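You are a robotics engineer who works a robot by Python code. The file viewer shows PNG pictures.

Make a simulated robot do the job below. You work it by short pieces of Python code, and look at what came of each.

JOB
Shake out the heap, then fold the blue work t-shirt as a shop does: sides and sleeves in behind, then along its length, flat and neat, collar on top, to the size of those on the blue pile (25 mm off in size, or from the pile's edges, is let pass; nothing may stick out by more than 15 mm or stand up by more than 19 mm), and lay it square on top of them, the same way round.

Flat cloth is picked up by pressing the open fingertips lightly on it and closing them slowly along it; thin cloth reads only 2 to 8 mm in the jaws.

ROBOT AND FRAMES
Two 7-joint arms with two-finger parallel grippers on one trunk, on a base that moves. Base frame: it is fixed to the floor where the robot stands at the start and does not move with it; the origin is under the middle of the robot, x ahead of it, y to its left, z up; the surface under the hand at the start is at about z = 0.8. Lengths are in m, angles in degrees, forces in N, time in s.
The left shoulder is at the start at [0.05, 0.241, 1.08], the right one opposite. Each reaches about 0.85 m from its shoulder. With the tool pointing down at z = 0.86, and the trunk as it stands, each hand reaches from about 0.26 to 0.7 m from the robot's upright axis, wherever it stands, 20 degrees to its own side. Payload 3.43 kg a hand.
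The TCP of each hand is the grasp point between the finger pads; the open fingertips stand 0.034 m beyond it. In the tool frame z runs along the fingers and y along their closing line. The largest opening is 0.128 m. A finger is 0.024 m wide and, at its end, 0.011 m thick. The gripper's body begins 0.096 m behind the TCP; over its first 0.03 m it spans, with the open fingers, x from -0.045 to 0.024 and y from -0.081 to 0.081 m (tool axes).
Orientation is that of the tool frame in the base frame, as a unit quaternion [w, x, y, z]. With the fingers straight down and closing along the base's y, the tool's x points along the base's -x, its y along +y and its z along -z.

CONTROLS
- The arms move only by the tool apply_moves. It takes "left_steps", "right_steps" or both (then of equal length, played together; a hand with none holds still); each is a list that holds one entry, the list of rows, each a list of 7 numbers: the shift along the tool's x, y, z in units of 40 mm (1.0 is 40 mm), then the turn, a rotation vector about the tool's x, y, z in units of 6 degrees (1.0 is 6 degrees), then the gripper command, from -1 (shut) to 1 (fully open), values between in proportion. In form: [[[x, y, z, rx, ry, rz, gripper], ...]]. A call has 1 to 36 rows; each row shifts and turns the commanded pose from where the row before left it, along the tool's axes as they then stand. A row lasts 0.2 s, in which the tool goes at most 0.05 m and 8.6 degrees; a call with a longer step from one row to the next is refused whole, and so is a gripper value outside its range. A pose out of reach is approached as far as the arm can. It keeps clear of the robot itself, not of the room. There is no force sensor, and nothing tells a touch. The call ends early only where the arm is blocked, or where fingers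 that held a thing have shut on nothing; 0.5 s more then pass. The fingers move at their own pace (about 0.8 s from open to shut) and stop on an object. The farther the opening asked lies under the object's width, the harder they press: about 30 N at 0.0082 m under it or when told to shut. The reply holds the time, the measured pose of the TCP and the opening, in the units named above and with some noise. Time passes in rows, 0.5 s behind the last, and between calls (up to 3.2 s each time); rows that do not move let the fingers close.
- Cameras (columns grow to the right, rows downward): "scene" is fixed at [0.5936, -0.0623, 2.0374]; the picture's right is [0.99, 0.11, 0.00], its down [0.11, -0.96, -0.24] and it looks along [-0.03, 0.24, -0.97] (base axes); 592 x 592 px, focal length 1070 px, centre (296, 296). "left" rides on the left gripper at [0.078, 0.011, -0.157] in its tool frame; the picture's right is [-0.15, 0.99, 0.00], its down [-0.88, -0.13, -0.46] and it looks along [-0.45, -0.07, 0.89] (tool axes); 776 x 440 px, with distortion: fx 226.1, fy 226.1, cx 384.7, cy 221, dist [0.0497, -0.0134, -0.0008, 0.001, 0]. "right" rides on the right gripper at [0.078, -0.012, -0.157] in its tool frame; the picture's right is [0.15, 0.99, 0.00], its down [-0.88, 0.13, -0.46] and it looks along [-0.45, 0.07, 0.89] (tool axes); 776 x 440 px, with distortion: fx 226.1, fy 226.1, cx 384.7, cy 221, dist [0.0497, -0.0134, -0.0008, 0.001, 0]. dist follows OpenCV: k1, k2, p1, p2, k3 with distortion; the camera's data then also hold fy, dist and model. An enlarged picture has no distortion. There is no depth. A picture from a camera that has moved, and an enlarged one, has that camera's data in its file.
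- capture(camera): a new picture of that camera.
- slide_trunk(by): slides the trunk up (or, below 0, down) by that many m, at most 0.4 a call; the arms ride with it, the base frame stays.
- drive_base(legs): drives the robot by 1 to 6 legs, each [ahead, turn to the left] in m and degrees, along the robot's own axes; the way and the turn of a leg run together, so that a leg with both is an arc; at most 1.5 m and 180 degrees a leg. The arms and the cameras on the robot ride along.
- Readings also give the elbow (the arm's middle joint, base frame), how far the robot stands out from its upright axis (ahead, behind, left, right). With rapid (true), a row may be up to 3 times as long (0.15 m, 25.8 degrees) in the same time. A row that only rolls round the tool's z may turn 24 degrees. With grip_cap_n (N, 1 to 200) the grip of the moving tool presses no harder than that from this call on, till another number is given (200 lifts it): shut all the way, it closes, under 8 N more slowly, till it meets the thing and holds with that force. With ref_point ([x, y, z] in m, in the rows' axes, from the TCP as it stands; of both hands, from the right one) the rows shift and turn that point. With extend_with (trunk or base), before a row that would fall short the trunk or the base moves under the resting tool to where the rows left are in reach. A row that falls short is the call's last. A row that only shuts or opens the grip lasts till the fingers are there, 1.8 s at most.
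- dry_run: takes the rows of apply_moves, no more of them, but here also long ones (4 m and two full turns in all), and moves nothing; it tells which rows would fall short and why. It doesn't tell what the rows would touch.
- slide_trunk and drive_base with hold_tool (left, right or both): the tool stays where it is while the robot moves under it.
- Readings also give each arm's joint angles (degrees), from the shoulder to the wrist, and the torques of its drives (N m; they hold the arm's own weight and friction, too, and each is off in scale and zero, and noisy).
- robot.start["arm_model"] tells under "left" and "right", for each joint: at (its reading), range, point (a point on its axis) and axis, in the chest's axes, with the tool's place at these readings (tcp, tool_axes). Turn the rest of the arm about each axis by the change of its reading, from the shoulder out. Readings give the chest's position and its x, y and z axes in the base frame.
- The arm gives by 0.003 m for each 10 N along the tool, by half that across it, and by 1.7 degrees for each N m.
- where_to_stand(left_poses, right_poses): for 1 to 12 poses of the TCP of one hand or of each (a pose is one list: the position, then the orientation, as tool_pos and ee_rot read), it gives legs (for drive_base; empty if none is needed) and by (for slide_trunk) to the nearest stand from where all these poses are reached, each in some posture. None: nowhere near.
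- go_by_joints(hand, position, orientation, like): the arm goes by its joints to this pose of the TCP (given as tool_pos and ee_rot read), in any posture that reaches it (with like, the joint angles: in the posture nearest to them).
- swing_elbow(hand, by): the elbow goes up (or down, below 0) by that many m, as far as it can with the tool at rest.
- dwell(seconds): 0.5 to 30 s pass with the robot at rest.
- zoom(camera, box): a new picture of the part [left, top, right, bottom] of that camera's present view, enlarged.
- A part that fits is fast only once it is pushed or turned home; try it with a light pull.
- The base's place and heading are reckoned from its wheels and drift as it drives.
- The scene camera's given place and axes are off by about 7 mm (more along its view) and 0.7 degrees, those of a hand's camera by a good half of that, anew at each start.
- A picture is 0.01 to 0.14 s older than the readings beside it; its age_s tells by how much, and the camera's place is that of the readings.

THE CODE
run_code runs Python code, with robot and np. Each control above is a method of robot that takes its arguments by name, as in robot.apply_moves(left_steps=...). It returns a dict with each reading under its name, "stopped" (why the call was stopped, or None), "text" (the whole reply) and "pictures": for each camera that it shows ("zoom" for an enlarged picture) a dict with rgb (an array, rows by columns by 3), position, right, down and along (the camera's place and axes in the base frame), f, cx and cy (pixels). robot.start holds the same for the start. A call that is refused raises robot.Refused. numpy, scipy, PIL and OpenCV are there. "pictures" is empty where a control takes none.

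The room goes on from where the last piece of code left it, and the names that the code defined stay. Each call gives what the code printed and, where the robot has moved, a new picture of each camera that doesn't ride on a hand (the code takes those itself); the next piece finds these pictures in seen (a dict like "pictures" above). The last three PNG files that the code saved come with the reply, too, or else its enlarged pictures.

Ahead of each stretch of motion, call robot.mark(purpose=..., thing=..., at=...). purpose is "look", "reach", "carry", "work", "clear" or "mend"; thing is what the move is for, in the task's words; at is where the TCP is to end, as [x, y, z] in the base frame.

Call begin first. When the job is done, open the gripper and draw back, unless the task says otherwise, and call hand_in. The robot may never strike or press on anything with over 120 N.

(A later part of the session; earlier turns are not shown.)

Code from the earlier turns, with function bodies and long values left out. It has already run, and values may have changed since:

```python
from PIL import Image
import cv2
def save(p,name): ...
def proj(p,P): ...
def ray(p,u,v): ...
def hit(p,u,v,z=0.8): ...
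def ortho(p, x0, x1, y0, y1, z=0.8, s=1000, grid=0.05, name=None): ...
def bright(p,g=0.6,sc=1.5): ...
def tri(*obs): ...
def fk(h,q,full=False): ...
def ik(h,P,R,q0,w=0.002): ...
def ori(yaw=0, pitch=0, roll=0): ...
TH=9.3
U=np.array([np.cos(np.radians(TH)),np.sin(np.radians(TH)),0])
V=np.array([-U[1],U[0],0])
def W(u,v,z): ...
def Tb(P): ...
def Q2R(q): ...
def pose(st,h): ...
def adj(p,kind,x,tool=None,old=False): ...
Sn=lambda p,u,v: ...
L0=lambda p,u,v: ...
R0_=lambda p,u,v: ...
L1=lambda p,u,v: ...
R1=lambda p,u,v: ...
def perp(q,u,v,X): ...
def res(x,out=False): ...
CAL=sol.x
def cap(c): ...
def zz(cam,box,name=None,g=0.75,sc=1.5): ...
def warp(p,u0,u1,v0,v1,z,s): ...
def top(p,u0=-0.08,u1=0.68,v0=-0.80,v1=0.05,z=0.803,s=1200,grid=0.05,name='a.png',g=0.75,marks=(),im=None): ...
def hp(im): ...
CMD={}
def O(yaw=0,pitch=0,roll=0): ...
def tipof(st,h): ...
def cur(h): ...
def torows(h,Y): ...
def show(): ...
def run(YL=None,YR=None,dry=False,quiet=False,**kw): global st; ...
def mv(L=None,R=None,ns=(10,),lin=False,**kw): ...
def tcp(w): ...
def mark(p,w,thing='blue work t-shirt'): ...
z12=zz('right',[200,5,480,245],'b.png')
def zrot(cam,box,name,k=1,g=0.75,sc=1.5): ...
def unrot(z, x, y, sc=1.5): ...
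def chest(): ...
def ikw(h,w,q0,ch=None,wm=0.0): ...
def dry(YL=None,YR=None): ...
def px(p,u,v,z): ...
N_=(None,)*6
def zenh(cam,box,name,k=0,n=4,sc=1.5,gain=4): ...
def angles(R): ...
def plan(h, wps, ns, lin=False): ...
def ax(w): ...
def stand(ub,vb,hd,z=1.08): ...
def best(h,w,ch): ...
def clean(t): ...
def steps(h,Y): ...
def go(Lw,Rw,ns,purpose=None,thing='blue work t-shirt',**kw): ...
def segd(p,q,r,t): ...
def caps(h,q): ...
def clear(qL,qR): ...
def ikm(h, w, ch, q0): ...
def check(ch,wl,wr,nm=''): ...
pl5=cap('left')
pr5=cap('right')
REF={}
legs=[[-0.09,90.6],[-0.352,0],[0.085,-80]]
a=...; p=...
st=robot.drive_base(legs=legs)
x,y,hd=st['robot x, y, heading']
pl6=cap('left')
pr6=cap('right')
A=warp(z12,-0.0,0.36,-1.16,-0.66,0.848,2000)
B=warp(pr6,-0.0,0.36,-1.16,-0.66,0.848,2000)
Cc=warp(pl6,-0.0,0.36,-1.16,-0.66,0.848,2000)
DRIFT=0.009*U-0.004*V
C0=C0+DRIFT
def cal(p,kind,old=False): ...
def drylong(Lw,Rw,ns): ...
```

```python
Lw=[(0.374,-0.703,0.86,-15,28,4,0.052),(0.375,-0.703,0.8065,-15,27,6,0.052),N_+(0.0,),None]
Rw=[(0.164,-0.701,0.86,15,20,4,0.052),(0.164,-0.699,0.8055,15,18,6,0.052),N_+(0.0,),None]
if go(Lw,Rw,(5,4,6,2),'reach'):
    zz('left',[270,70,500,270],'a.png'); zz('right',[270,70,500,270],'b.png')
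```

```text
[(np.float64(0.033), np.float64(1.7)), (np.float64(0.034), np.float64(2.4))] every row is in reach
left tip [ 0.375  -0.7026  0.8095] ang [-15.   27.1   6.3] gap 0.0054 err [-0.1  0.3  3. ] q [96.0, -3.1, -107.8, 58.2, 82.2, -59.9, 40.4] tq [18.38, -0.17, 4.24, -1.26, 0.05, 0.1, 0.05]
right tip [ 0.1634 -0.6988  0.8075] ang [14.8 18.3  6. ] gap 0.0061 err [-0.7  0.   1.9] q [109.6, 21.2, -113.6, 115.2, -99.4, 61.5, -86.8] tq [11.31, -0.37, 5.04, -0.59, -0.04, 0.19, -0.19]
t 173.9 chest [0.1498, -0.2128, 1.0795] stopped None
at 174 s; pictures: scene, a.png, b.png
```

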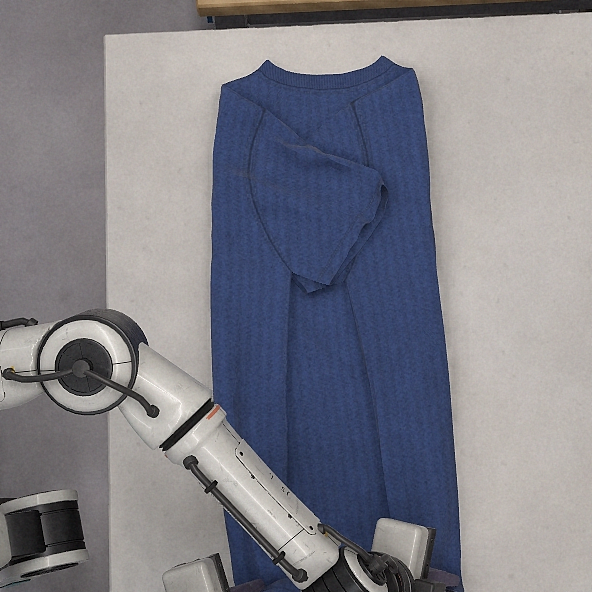

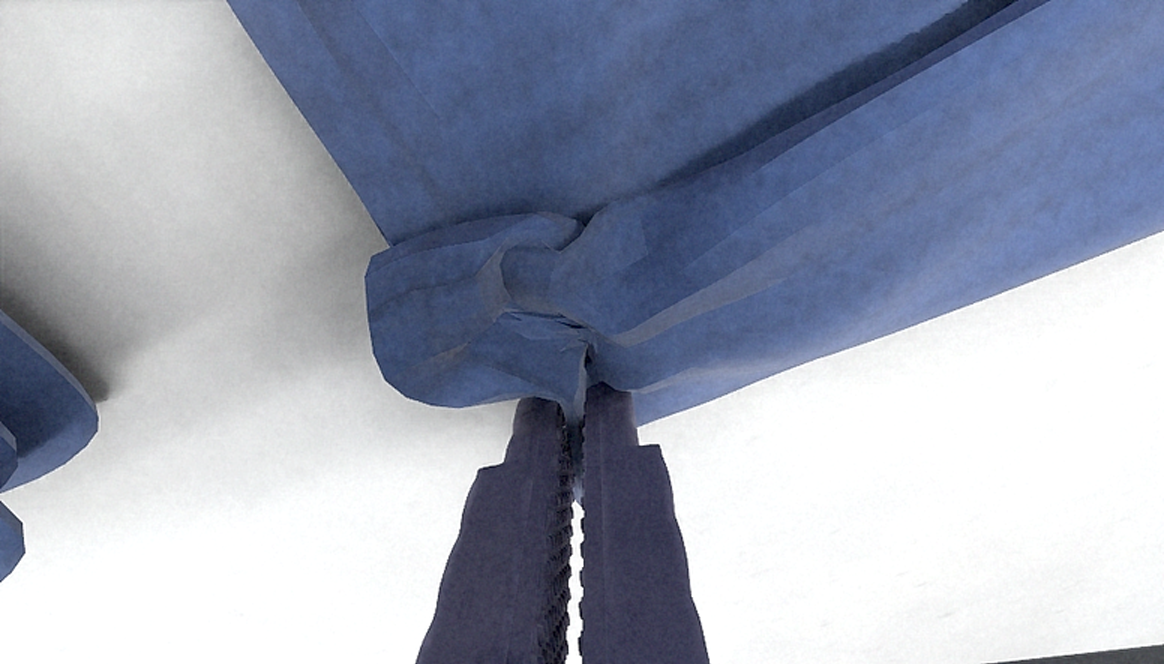

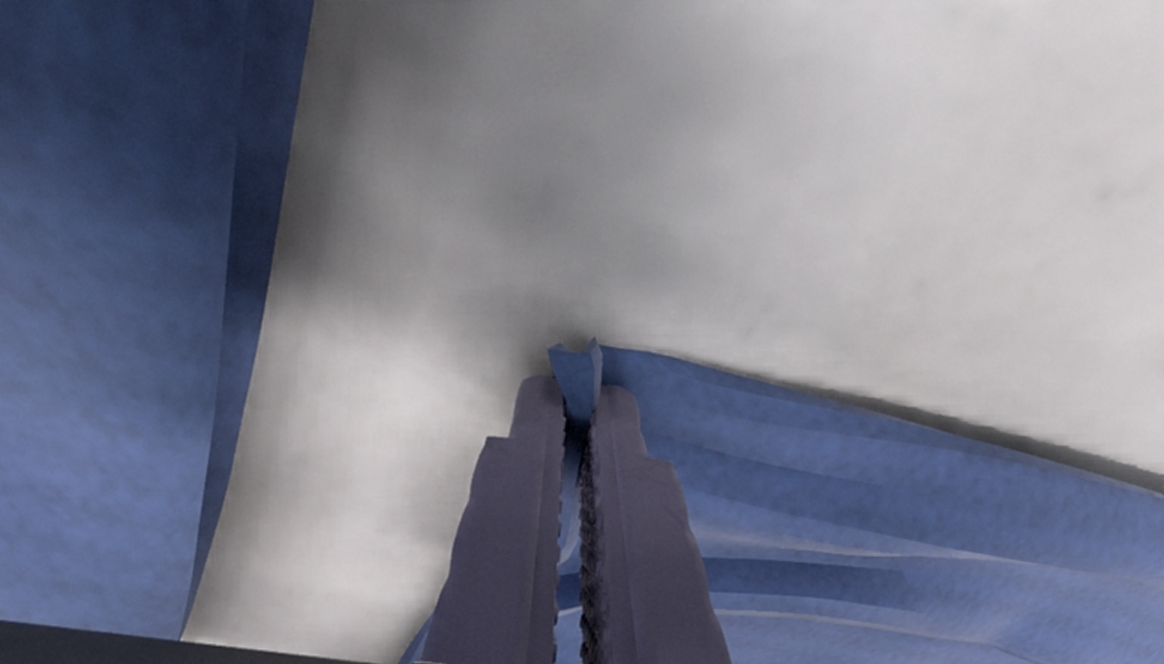

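```python
Lw=[(0.376,-0.722,0.86,-17,30,2,0),(0.376,-0.79,0.98,-22,40,-6,0),(0.376,-0.87,1.09,-27,47,-12,0)]
Rw=[(0.162,-0.718,0.86,15,20,3,0),(0.162,-0.786,0.98,15,22,0,0),(0.162,-0.866,1.09,15,25,0,0)]
if go(Lw,Rw,(4,6,7),'work'):
    top(cap('scene'),z=0.803); save(cap('left'),'b.png'); save(cap('right'),'c.png')
```

```text
[(np.float64(0.025), np.float64(2.5)), (np.float64(0.026), np.float64(1.2))] every row is in reach
left tip [ 0.3755 -0.8698  1.0901] ang [-27.   47.2 -11.9] gap 0.0051 err [-0.7  0.   0. ] q [111.0, -10.3, -84.5, 48.7, 92.6, -57.7, 32.0] tq [21.09, 1.73, 5.5, -2.04, -0.13, 1.03, -0.01]
right tip [ 0.1619 -0.8658  1.0897] ang [14.7 24.6  0.1] gap 0.0061 err [ 0.   0.3 -0.2] q [141.1, 49.2, -96.1, 115.7, -67.6, 93.4, -117.4] tq [8.67, -3.71, 4.55, -3.98, -0.37, -0.06, -0.11]
t 177.8 chest [0.1505, -0.2126, 1.0796] stopped None
at 178 s; pictures: scene, a.png, b.png, c.png
```

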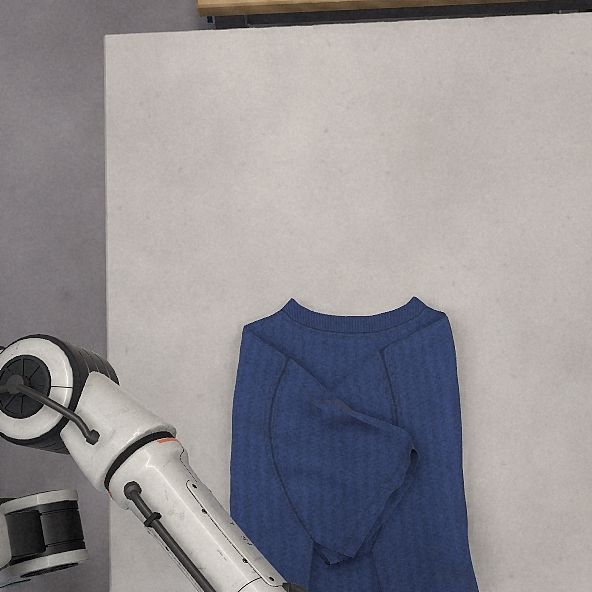

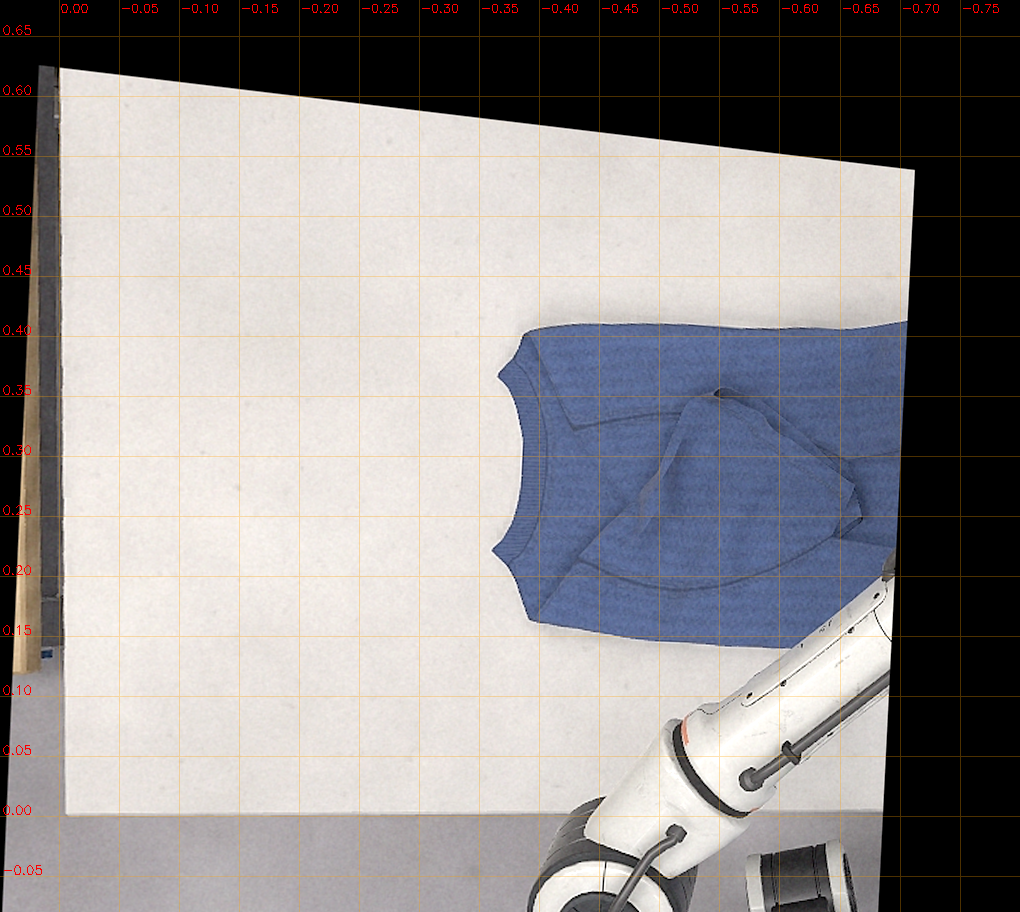

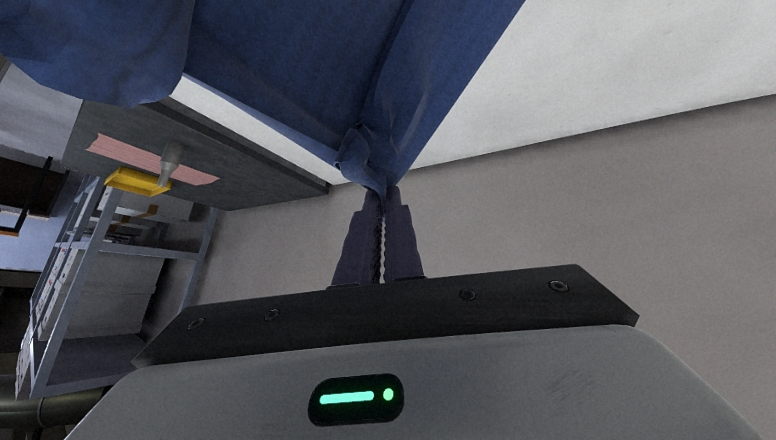

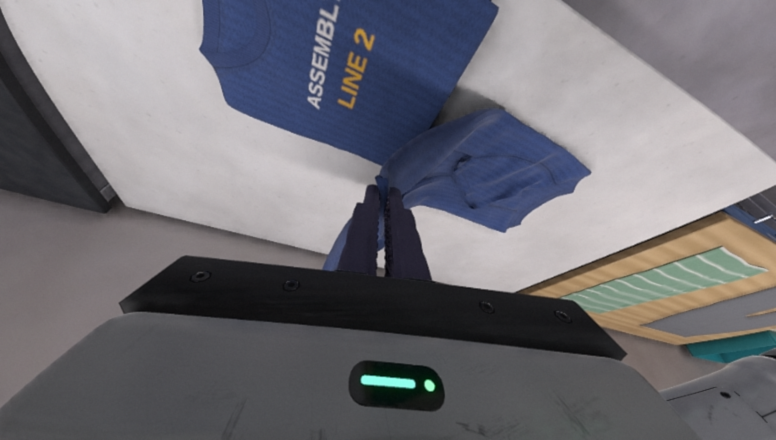

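```python
Lw=[(0.378,-0.76,1.062,-20,42,-6,0),(0.381,-0.66,1.045,-15,37,2,0),(0.384,-0.555,0.975,-12,33,7,0),(0.387,-0.485,0.885,-10,30,10,0),(0.388,-0.462,0.835,-10,29,12,0)]
Rw=[(0.164,-0.757,1.062,17,25,3,0),(0.167,-0.657,1.045,20,25,6,0),(0.170,-0.552,0.975,22,25,10,0),(0.173,-0.482,0.885,22,25,14,0),(0.174,-0.458,0.835,22,25,16,0)]
if go(Lw,Rw,(5,4,5,5,4),'work'):
    top(cap('scene'),z=0.807); save(cap('left'),'b.png'); save(cap('right'),'c.png')
```

```text
[(np.float64(0.029), np.float64(2.9)), (np.float64(0.029), np.float64(1.1))] every row is in reach
left tip [ 0.3879 -0.4623  0.8354] ang [-10.2  29.2  12.1] gap 0.0051 err [-0.1 -0.3  0.3] q [98.2, 25.7, -107.0, 71.4, 76.5, -58.6, 29.1] tq [23.82, -1.12, 6.36, -1.65, -0.37, 0.29, -0.02]
right tip [ 0.1752 -0.4582  0.8352] ang [21.9 25.1 15.9] gap 0.0061 err [ 1.1 -0.   0.2] q [106.9, -12.0, -111.0, 77.0, -91.4, 50.2, -93.9] tq [14.16, 1.96, 6.78, -2.53, -0.21, -0.29, -0.21]
t 183.4 chest [0.1505, -0.2127, 1.0804] stopped None
at 183 s; pictures: scene, a.png, b.png, c.png
```

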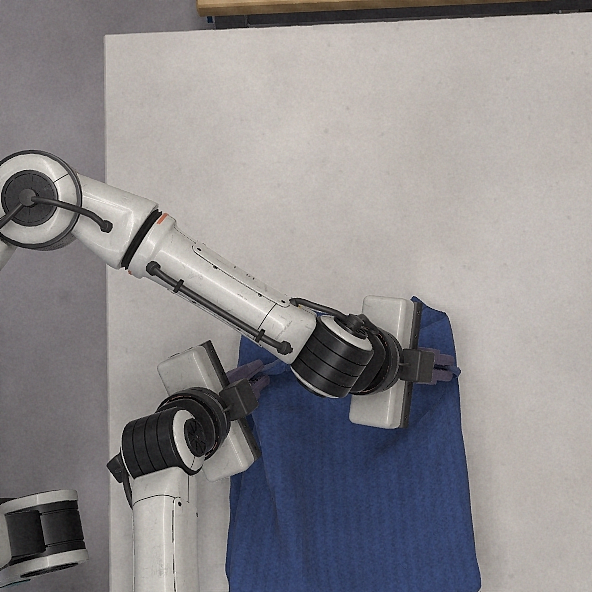

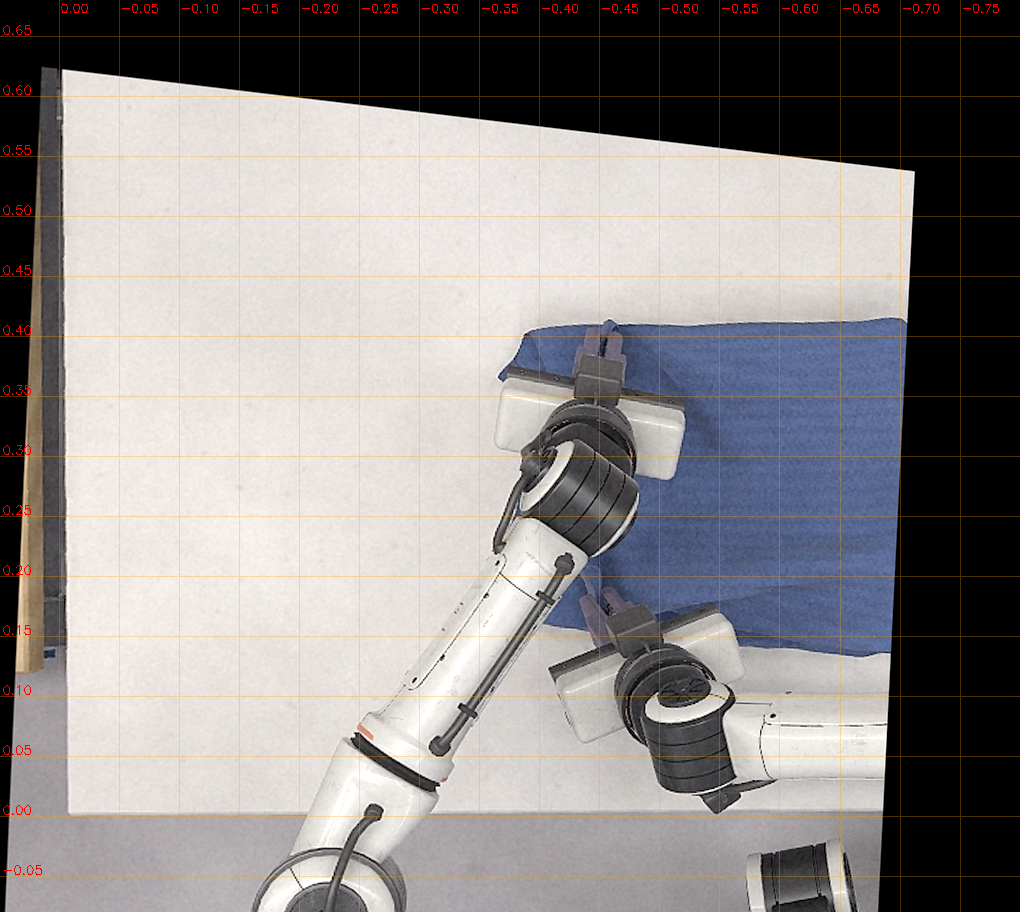

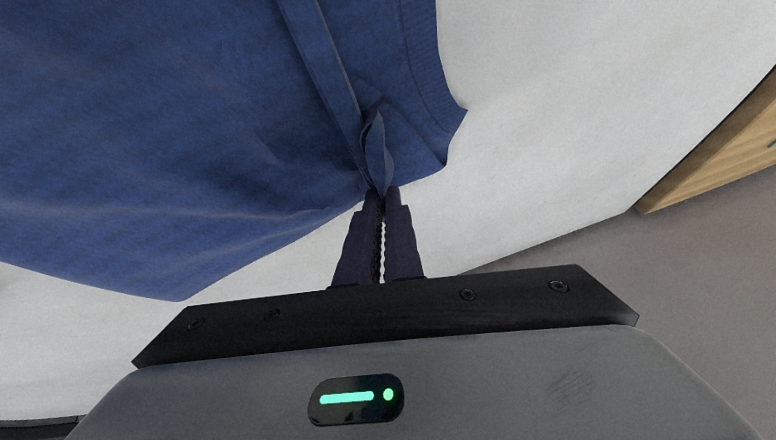

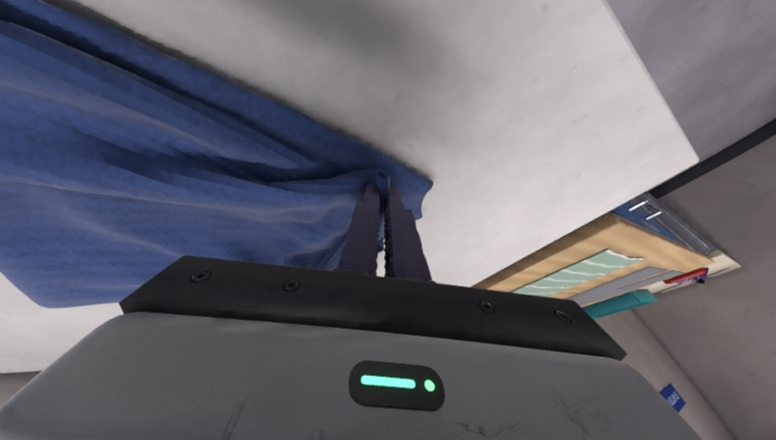

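```python
pl7=cap('left'); pr7=cap('right')
X,e=tri((pl7,180,301),(pr7,45,307)); print('far fold corner',np.round(Tb(X),4),e)
for z in (0.805,0.812): print(z,[np.round(Tb(hit(pl7,a,b,z)),3) for a,b in [(180,301),(100,285),(0,262)]],[np.round(Tb(hit(pr7,a,b,z)),3) for a,b in [(45,307),(0,272)]])
zz('right',[0,0,420,320],'a.png'); zz('scene',[200,330,500,592],'b.png'); zz('left',[0,0,480,310],'c.png');
```

```text
far fold corner [ 0.4093 -0.7037  0.832 ] [0.0, 0.0]
0.805 [array([ 0.446, -0.756,  0.805]), array([ 0.369, -0.753,  0.805]), array([ 0.306, -0.751,  0.805])] [array([ 0.481, -0.733,  0.805]), array([ 0.394, -0.737,  0.805])]
0.812 [array([ 0.437, -0.743,  0.812]), array([ 0.363, -0.74 ,  0.812]), array([ 0.302, -0.738,  0.812])] [array([ 0.462, -0.726,  0.812]), array([ 0.379, -0.73 ,  0.812])]
at 183 s; pictures: a.png, b.png, c.png
```

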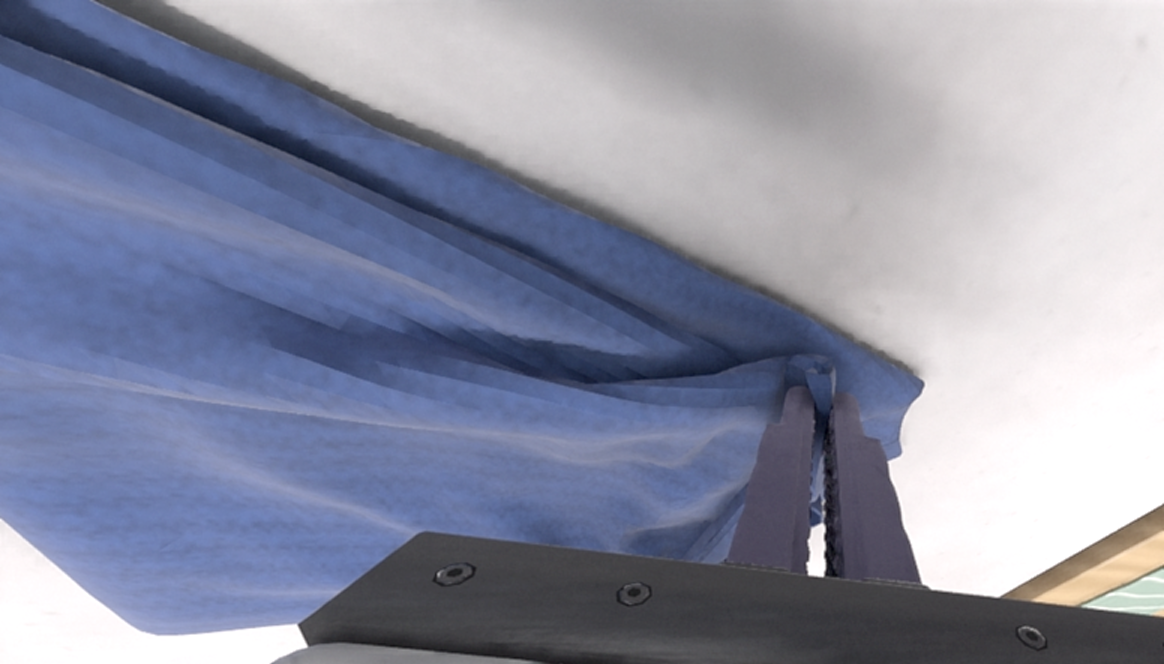

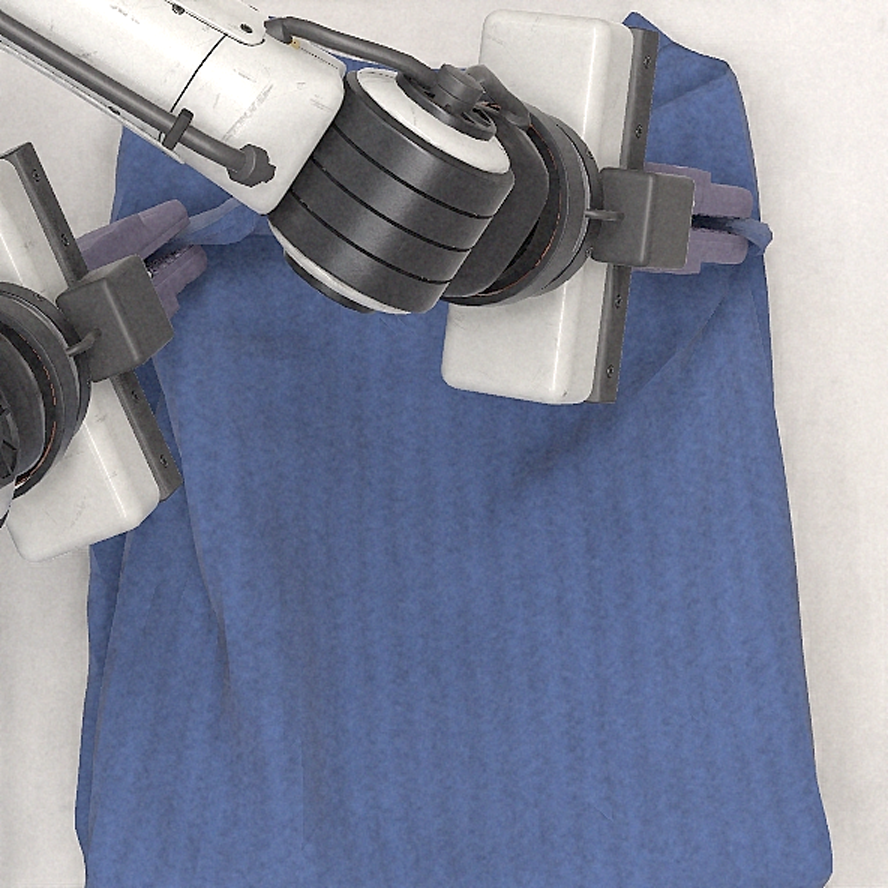

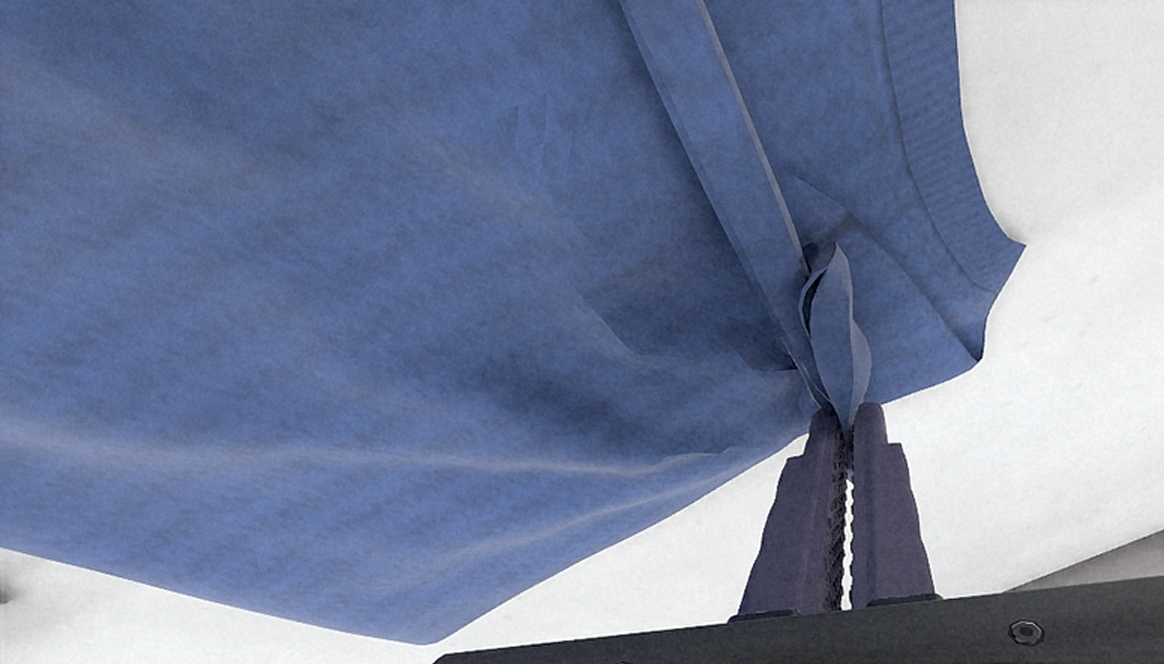

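```python
Lw=[(0.389,-0.461,0.826,-10,28,12,0),(0.389,-0.459,0.826,-10,28,12,0.028),(0.389,-0.385,0.8235,-8,28,12,0.028),(0.385,-0.38,0.93,-12,28,4,0.075)]
Rw=[(0.171,-0.457,0.824,20,24,18,0),(0.171,-0.455,0.824,20,24,18,0.028),(0.171,-0.385,0.822,20,24,24,0.028),(0.168,-0.42,0.93,22,24,16,0.075)]
if go(Lw,Rw,(2,3,5,5),'clear'):
    top(cap('scene'),z=0.81); zz('left',[0,0,520,310],'b.png'); zz('right',[0,0,480,320],'c.png')
```

```text
[(np.float64(0.032), np.float64(2.5)), (np.float64(0.034), np.float64(2.2))] right hand would fall short: row 10, 11 (row 10: the arm would meet the robot's body; short by 0.004 m and 1.0 degrees; the last pose is in reach with the trunk moved by 0.1 m; )
NOT RUN
at 183 s; pictures: scene
```

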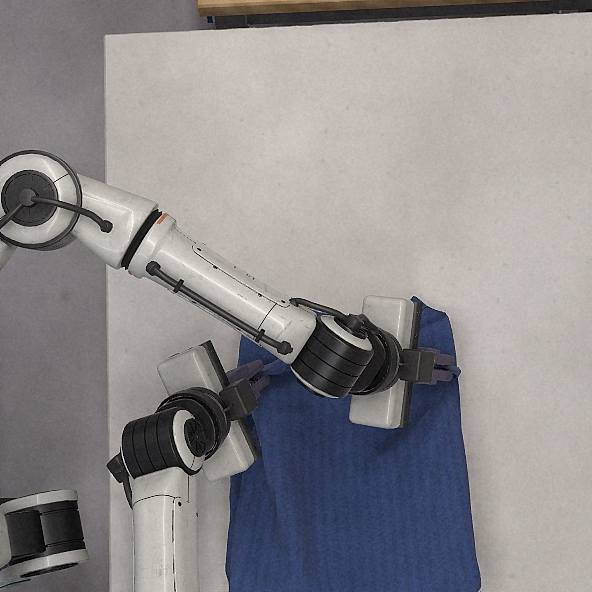

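```python
Lw=[(0.389,-0.461,0.828,-10,28,12,0),(0.389,-0.459,0.828,-10,28,12,0.028),(0.389,-0.385,0.827,-8,28,12,0.028),(0.385,-0.38,0.93,-12,28,4,0.075)]
Rw=[(0.171,-0.457,0.828,22,24,19,0),(0.171,-0.455,0.830,24,24,21,0.028),(0.171,-0.385,0.833,28,24,29,0.028),(0.168,-0.43,0.93,28,24,22,0.075)]
if go(Lw,Rw,(2,3,5,5),'clear'):
    top(cap('scene'),z=0.81); zz('left',[0,0,520,310],'b.png'); zz('right',[0,0,480,320],'c.png')
```

```text
[(np.float64(0.031), np.float64(2.5)), (np.float64(0.031), np.float64(2.0))] every row is in reach
left tip [ 0.3853 -0.3799  0.9305] ang [-12.3  27.9   4.1] gap 0.0751 err [0.3 0.2 0.6] q [103.6, 32.9, -98.9, 58.5, 95.2, -67.1, 2.5] tq [23.69, -1.8, 6.04, -1.74, -0.09, 0.58, 0.08]
right tip [ 0.1686 -0.4304  0.9309] ang [27.7 23.9 21.9] gap 0.0751 err [ 0.5 -0.3  0.9] q [109.3, -9.5, -98.8, 70.9, -81.0, 55.7, -110.3] tq [13.65, 2.31, 6.61, -3.02, -0.23, -0.39, -0.1]
t 187.0 chest [0.1505, -0.2127, 1.0793] stopped None
at 187 s; pictures: scene, a.png, b.png, c.png
```

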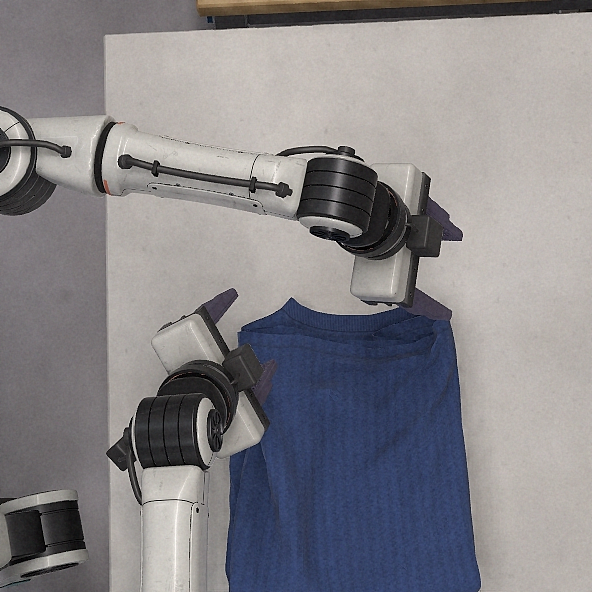

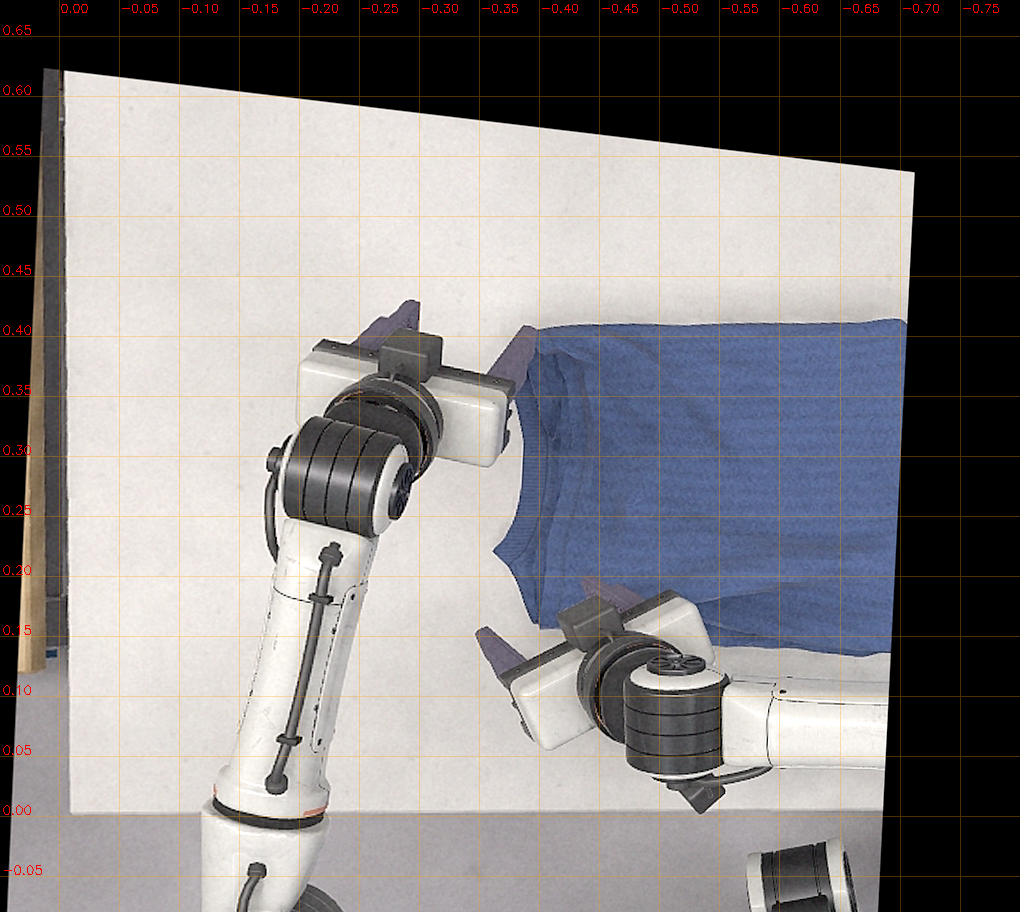

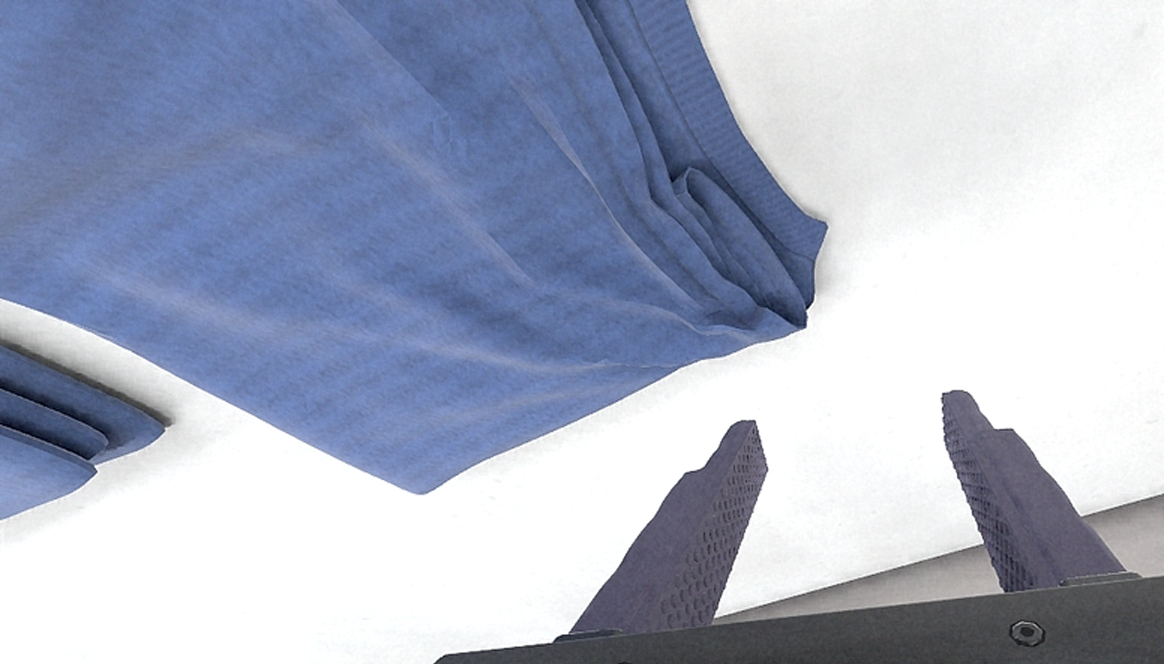

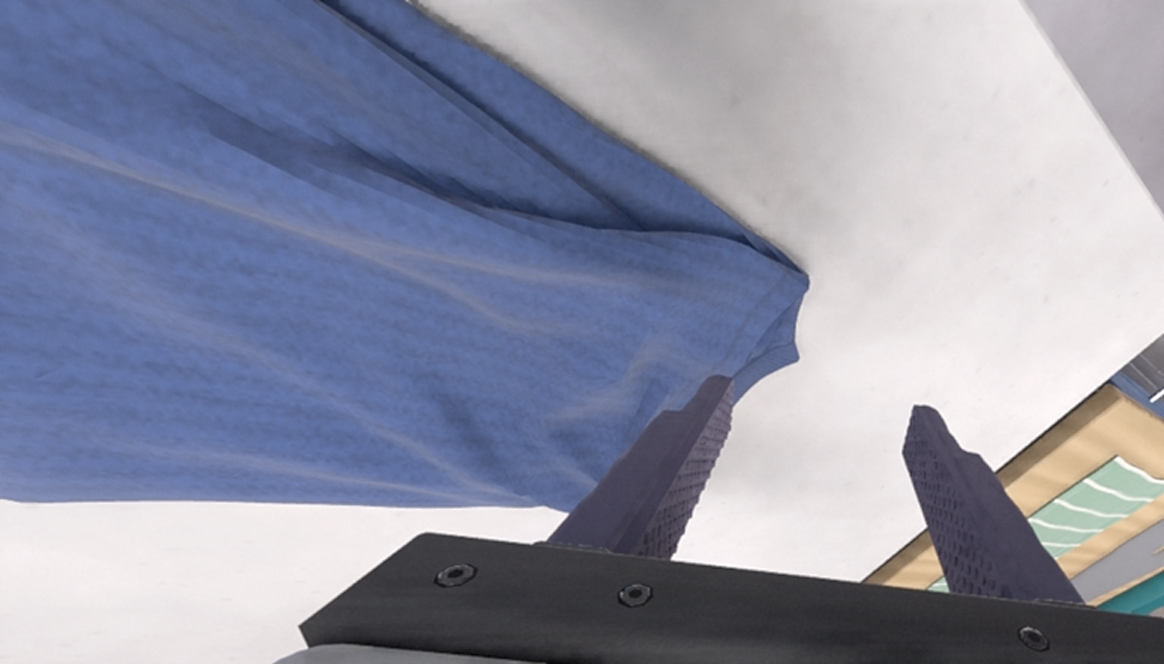

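```python
z31=zz('scene',[220,280,480,450]); top(z31,0.12,0.44,-0.54,-0.33,z=0.812,s=3400,grid=0.01,name='a.png')
z32=zz('left',[200,40,400,200],'b.png'); z33=zz('right',[220,60,420,220],'c.png')
```

```text
at 187 s; pictures: a.png, b.png, c.png
```

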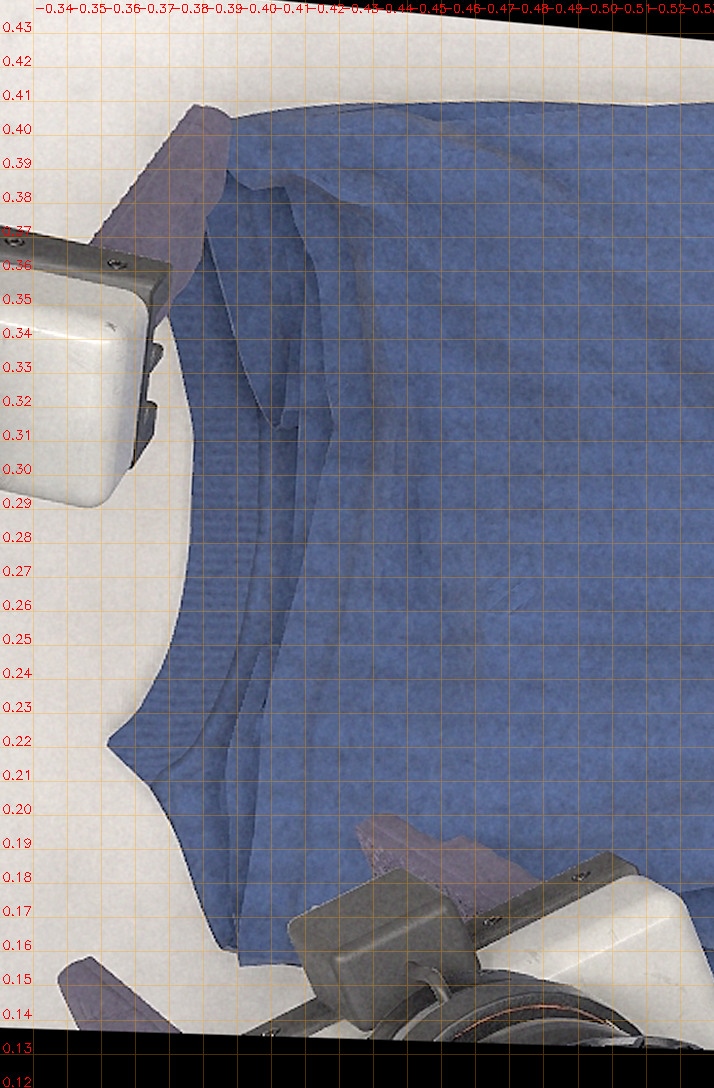

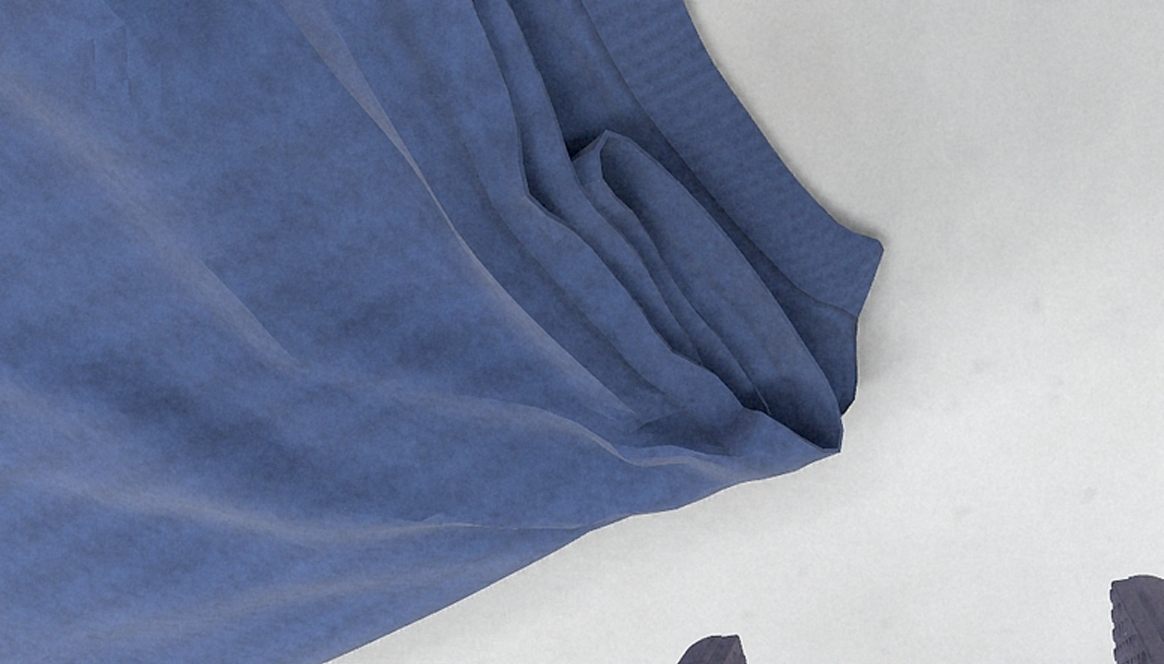

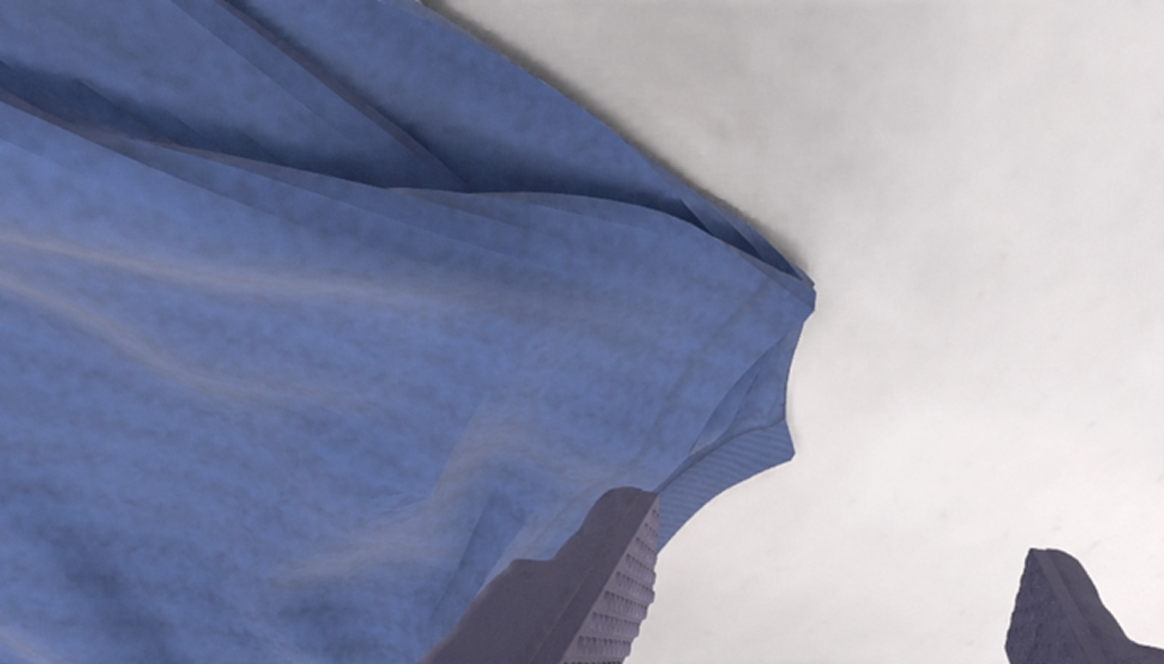

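```python
import matplotlib; matplotlib.use('Agg'); import matplotlib.pyplot as plt
def zavg(cam,box,n=3):
    acc=0
    for i in range(n):
        z=robot.zoom(camera=cam,box=[int(b) for b in box])['pictures']['zoom']; acc=acc+np.asarray(z['rgb']).astype(np.float32)
    z=cal(z,cam); z['rgb']=acc/n; return z
def warpf(p,u0,u1,v0,v1,z,s):
    H=int(round((u1-u0)*s)); Wd=int(round((v1-v0)*s)); UU,VV=np.meshgrid(u1-(np.arange(H)+.5)/s,v1-(np.arange(Wd)+.5)/s,indexing='ij')
    uv=np.nan_to_num(proj(p,C0+UU[...,None]*U+VV[...,None]*V+np.array([0,0,z])),nan=-10).astype(np.float32)
    if 'g' not in p: p['g']=cv2.GaussianBlur(np.log(np.asarray(p['rgb']).astype(np.float32).mean(2)+8),(0,0),0.8)
    g=p['g']; ok=(uv[...,0]>1)&(uv[...,1]>1)&(uv[...,0]<g.shape[1]-2)&(uv[...,1]<g.shape[0]-2)
    return cv2.remap(g,uv[...,0],uv[...,1],cv2.INTER_LINEAR,borderMode=cv2.BORDER_REPLICATE),ok
def sweep(pairs,u0,u1,v0,v1,zs,s=1500,win=7,thr=0.3):
    S=[]; B=lambda a,k:cv2.GaussianBlur(a,(0,0),k)
    for z in zs:
        cache={}; best_=None
        for pa,pb in pairs:
            for p in (pa,pb):
                if id(p) not in cache:
                    a,ok=warpf(p,u0,u1,v0,v1,z,s); a=B(a,0.9)-B(a,3.5); a=a/np.sqrt(B(a*a,3)+1e-6); cache[id(p)]=(a*ok,ok)
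            (a,oa),(b,ob)=cache[id(pa)],cache[id(pb)]
            c=B(a*b,win)/np.sqrt((B(a*a,win)+.02)*(B(b*b,win)+.02)); best_=c if best_ is None else np.maximum(best_,c)
        S.append(best_)
    S=np.array(S); Z=np.array(zs)[S.argmax(0)]; Z[S.max(0)<thr]=np.nan; return Z,S.max(0)
def showZ(Z,u0,u1,v0,v1,base,vmax=45,name='a.png'):
    plt.figure(figsize=(12,8.5)); plt.imshow((Z-base)*1000,extent=[v1,v0,u0,u1],vmin=0,vmax=vmax,cmap=plt.get_cmap('turbo',int(vmax/2.5))); plt.colorbar(); plt.grid(alpha=.3); plt.tight_layout(); plt.savefig(name,dpi=90); plt.close()
sA=zavg('scene',[215,290,495,570]); lA=zavg('left',[30,0,380,260]); rA=zavg('right',[0,0,380,270])
bx=(0.11,0.44,-0.74,-0.34)
Z,Sc=sweep([(sA,lA),(sA,rA),(lA,rA)],*bx,np.arange(0.794,0.852,0.001)); showZ(Z,*bx,0.797)
```

```text
Traceback (most recent call last):
  File "code82", line 2, in <module>
    import matplotlib; matplotlib.use('Agg'); import matplotlib.pyplot as plt
    ^^^^^^^^^^^^^^^^^
ModuleNotFoundError: No module named 'matplotlib'
at 187 s; pictures: none, as the robot has not moved
```

```python
def zavg(cam,box,n=3):
    acc=0
    for i in range(n):
        z=robot.zoom(camera=cam,box=[int(b) for b in box])['pictures']['zoom']; acc=acc+np.asarray(z['rgb']).astype(np.float32)
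    z=cal(z,cam); z['rgb']=acc/n; return z
def warpf(p,u0,u1,v0,v1,z,s):
    H=int(round((u1-u0)*s)); Wd=int(round((v1-v0)*s)); UU,VV=np.meshgrid(u1-(np.arange(H)+.5)/s,v1-(np.arange(Wd)+.5)/s,indexing='ij')
    uv=np.nan_to_num(proj(p,C0+UU[...,None]*U+VV[...,None]*V+np.array([0,0,z])),nan=-10).astype(np.float32)
    if 'g' not in p: p['g']=cv2.GaussianBlur(np.log(np.asarray(p['rgb']).astype(np.float32).mean(2)+8),(0,0),0.8)
    g=p['g']; ok=(uv[...,0]>1)&(uv[...,1]>1)&(uv[...,0]<g.shape[1]-2)&(uv[...,1]<g.shape[0]-2)
    return cv2.remap(g,uv[...,0],uv[...,1],cv2.INTER_LINEAR,borderMode=cv2.BORDER_REPLICATE),ok
def sweep(pairs,u0,u1,v0,v1,zs,s=1200,win=7,thr=0.3):
    S=[]; B=lambda a,k:cv2.GaussianBlur(a,(0,0),k)
    for z in zs:
        cache={}; best_=None
        for pa,pb in pairs:
            for p in (pa,pb):
                if id(p) not in cache:
                    a,ok=warpf(p,u0,u1,v0,v1,z,s); a=B(a,1.0)-B(a,3.5); a=a/np.sqrt(B(a*a,3)+1e-6); cache[id(p)]=((a*ok).astype(np.float32),ok)
            (a,oa),(b,ob)=cache[id(pa)],cache[id(pb)]
            c=B(a*b,win)/np.sqrt((B(a*a,win)+.02)*(B(b*b,win)+.02)); best_=c if best_ is None else np.maximum(best_,c)
        S.append(best_)
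    S=np.array(S); Z=np.array(zs)[S.argmax(0)]; Z[S.max(0)<thr]=np.nan; return Z,S.max(0)
def showZ(Z,u0,u1,v0,v1,base,vmax=50,name='a.png',k=2.2,step=0.02):
    h=(Z-base)*1000; im=cv2.applyColorMap(np.clip(np.nan_to_num(h)/vmax*255,0,255).astype(np.uint8),cv2.COLORMAP_TURBO)[...,::-1].copy(); im[np.isnan(h)]=90
    im=cv2.resize(im,None,fx=k,fy=k,interpolation=cv2.INTER_NEAREST); s_=Z.shape[0]/(u1-u0)
    for a in np.arange(np.ceil(u0/step)*step,u1,step):
        cv2.putText(im,'%.2f'%a,(0,int((u1-a)*s_*k)+4),0,.4,(255,255,255),1)
        for b in np.arange(np.ceil(v0/step)*step,v1-0.015,step):
            r,c=int((u1-a)*s_),int((v1-b)*s_); w=h[max(r-4,0):r+5,max(c-4,0):c+5]
            if w.size and np.isfinite(w).mean()>.6: cv2.putText(im,'%.0f'%np.nanmedian(w),(int(c*k)-8,int(r*k)+4),0,.42,(0,0,0),1)
    for b in np.arange(np.ceil(v0/step)*step,v1,step): cv2.putText(im,'%.2f'%b,(int((v1-b)*s_*k)-18,12),0,.38,(255,255,255),1)
    Image.fromarray(im).save(name)
sA=zavg('scene',[215,290,495,570]); lA=zavg('left',[30,0,380,260]); rA=zavg('right',[0,0,380,270])
bx=(0.11,0.44,-0.74,-0.34)
Z,Sc=sweep([(sA,lA),(sA,rA),(lA,rA)],*bx,np.arange(0.794,0.852,0.001),thr=0.42); showZ(Z,*bx,0.797)
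```

```text
at 187 s; pictures: a.png
```

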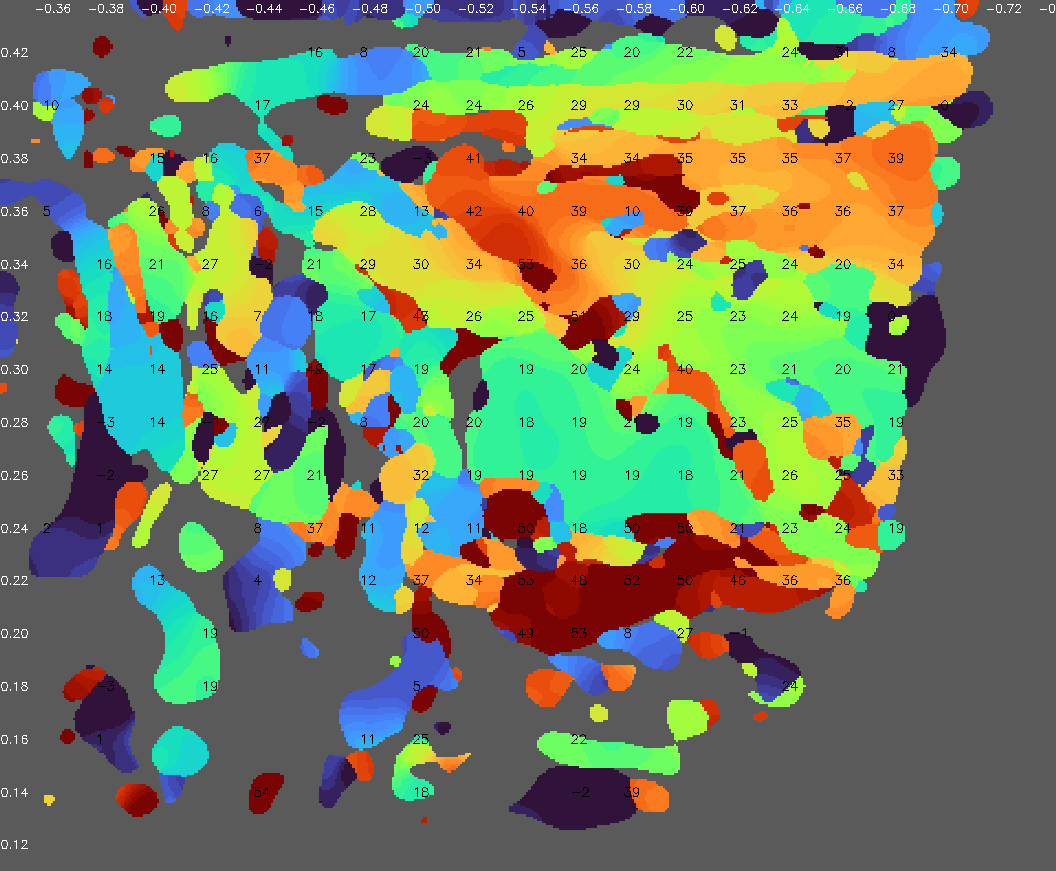

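```python
def ctr(p,name,sc=1.5,lo=None):
    im=np.asarray(p['rgb']).astype(np.float32); g=im.mean(2); m=(im[...,2]>im[...,0]*1.25)
    a,b=np.percentile(g[m],[0.5,99.8]); o=np.clip((g-a)/(b-a),0,1)*255
    Image.fromarray(cv2.resize(o.astype(np.uint8),None,fx=sc,fy=sc,interpolation=cv2.INTER_CUBIC)).save(name)
ctr(zavg('scene',[205,290,505,592]),'a.png',1.7); ctr(zavg('right',[0,0,400,290]),'b.png'); ctr(zavg('left',[0,0,380,270]),'c.png')
```

```text
at 187 s; pictures: a.png, b.png, c.png
```

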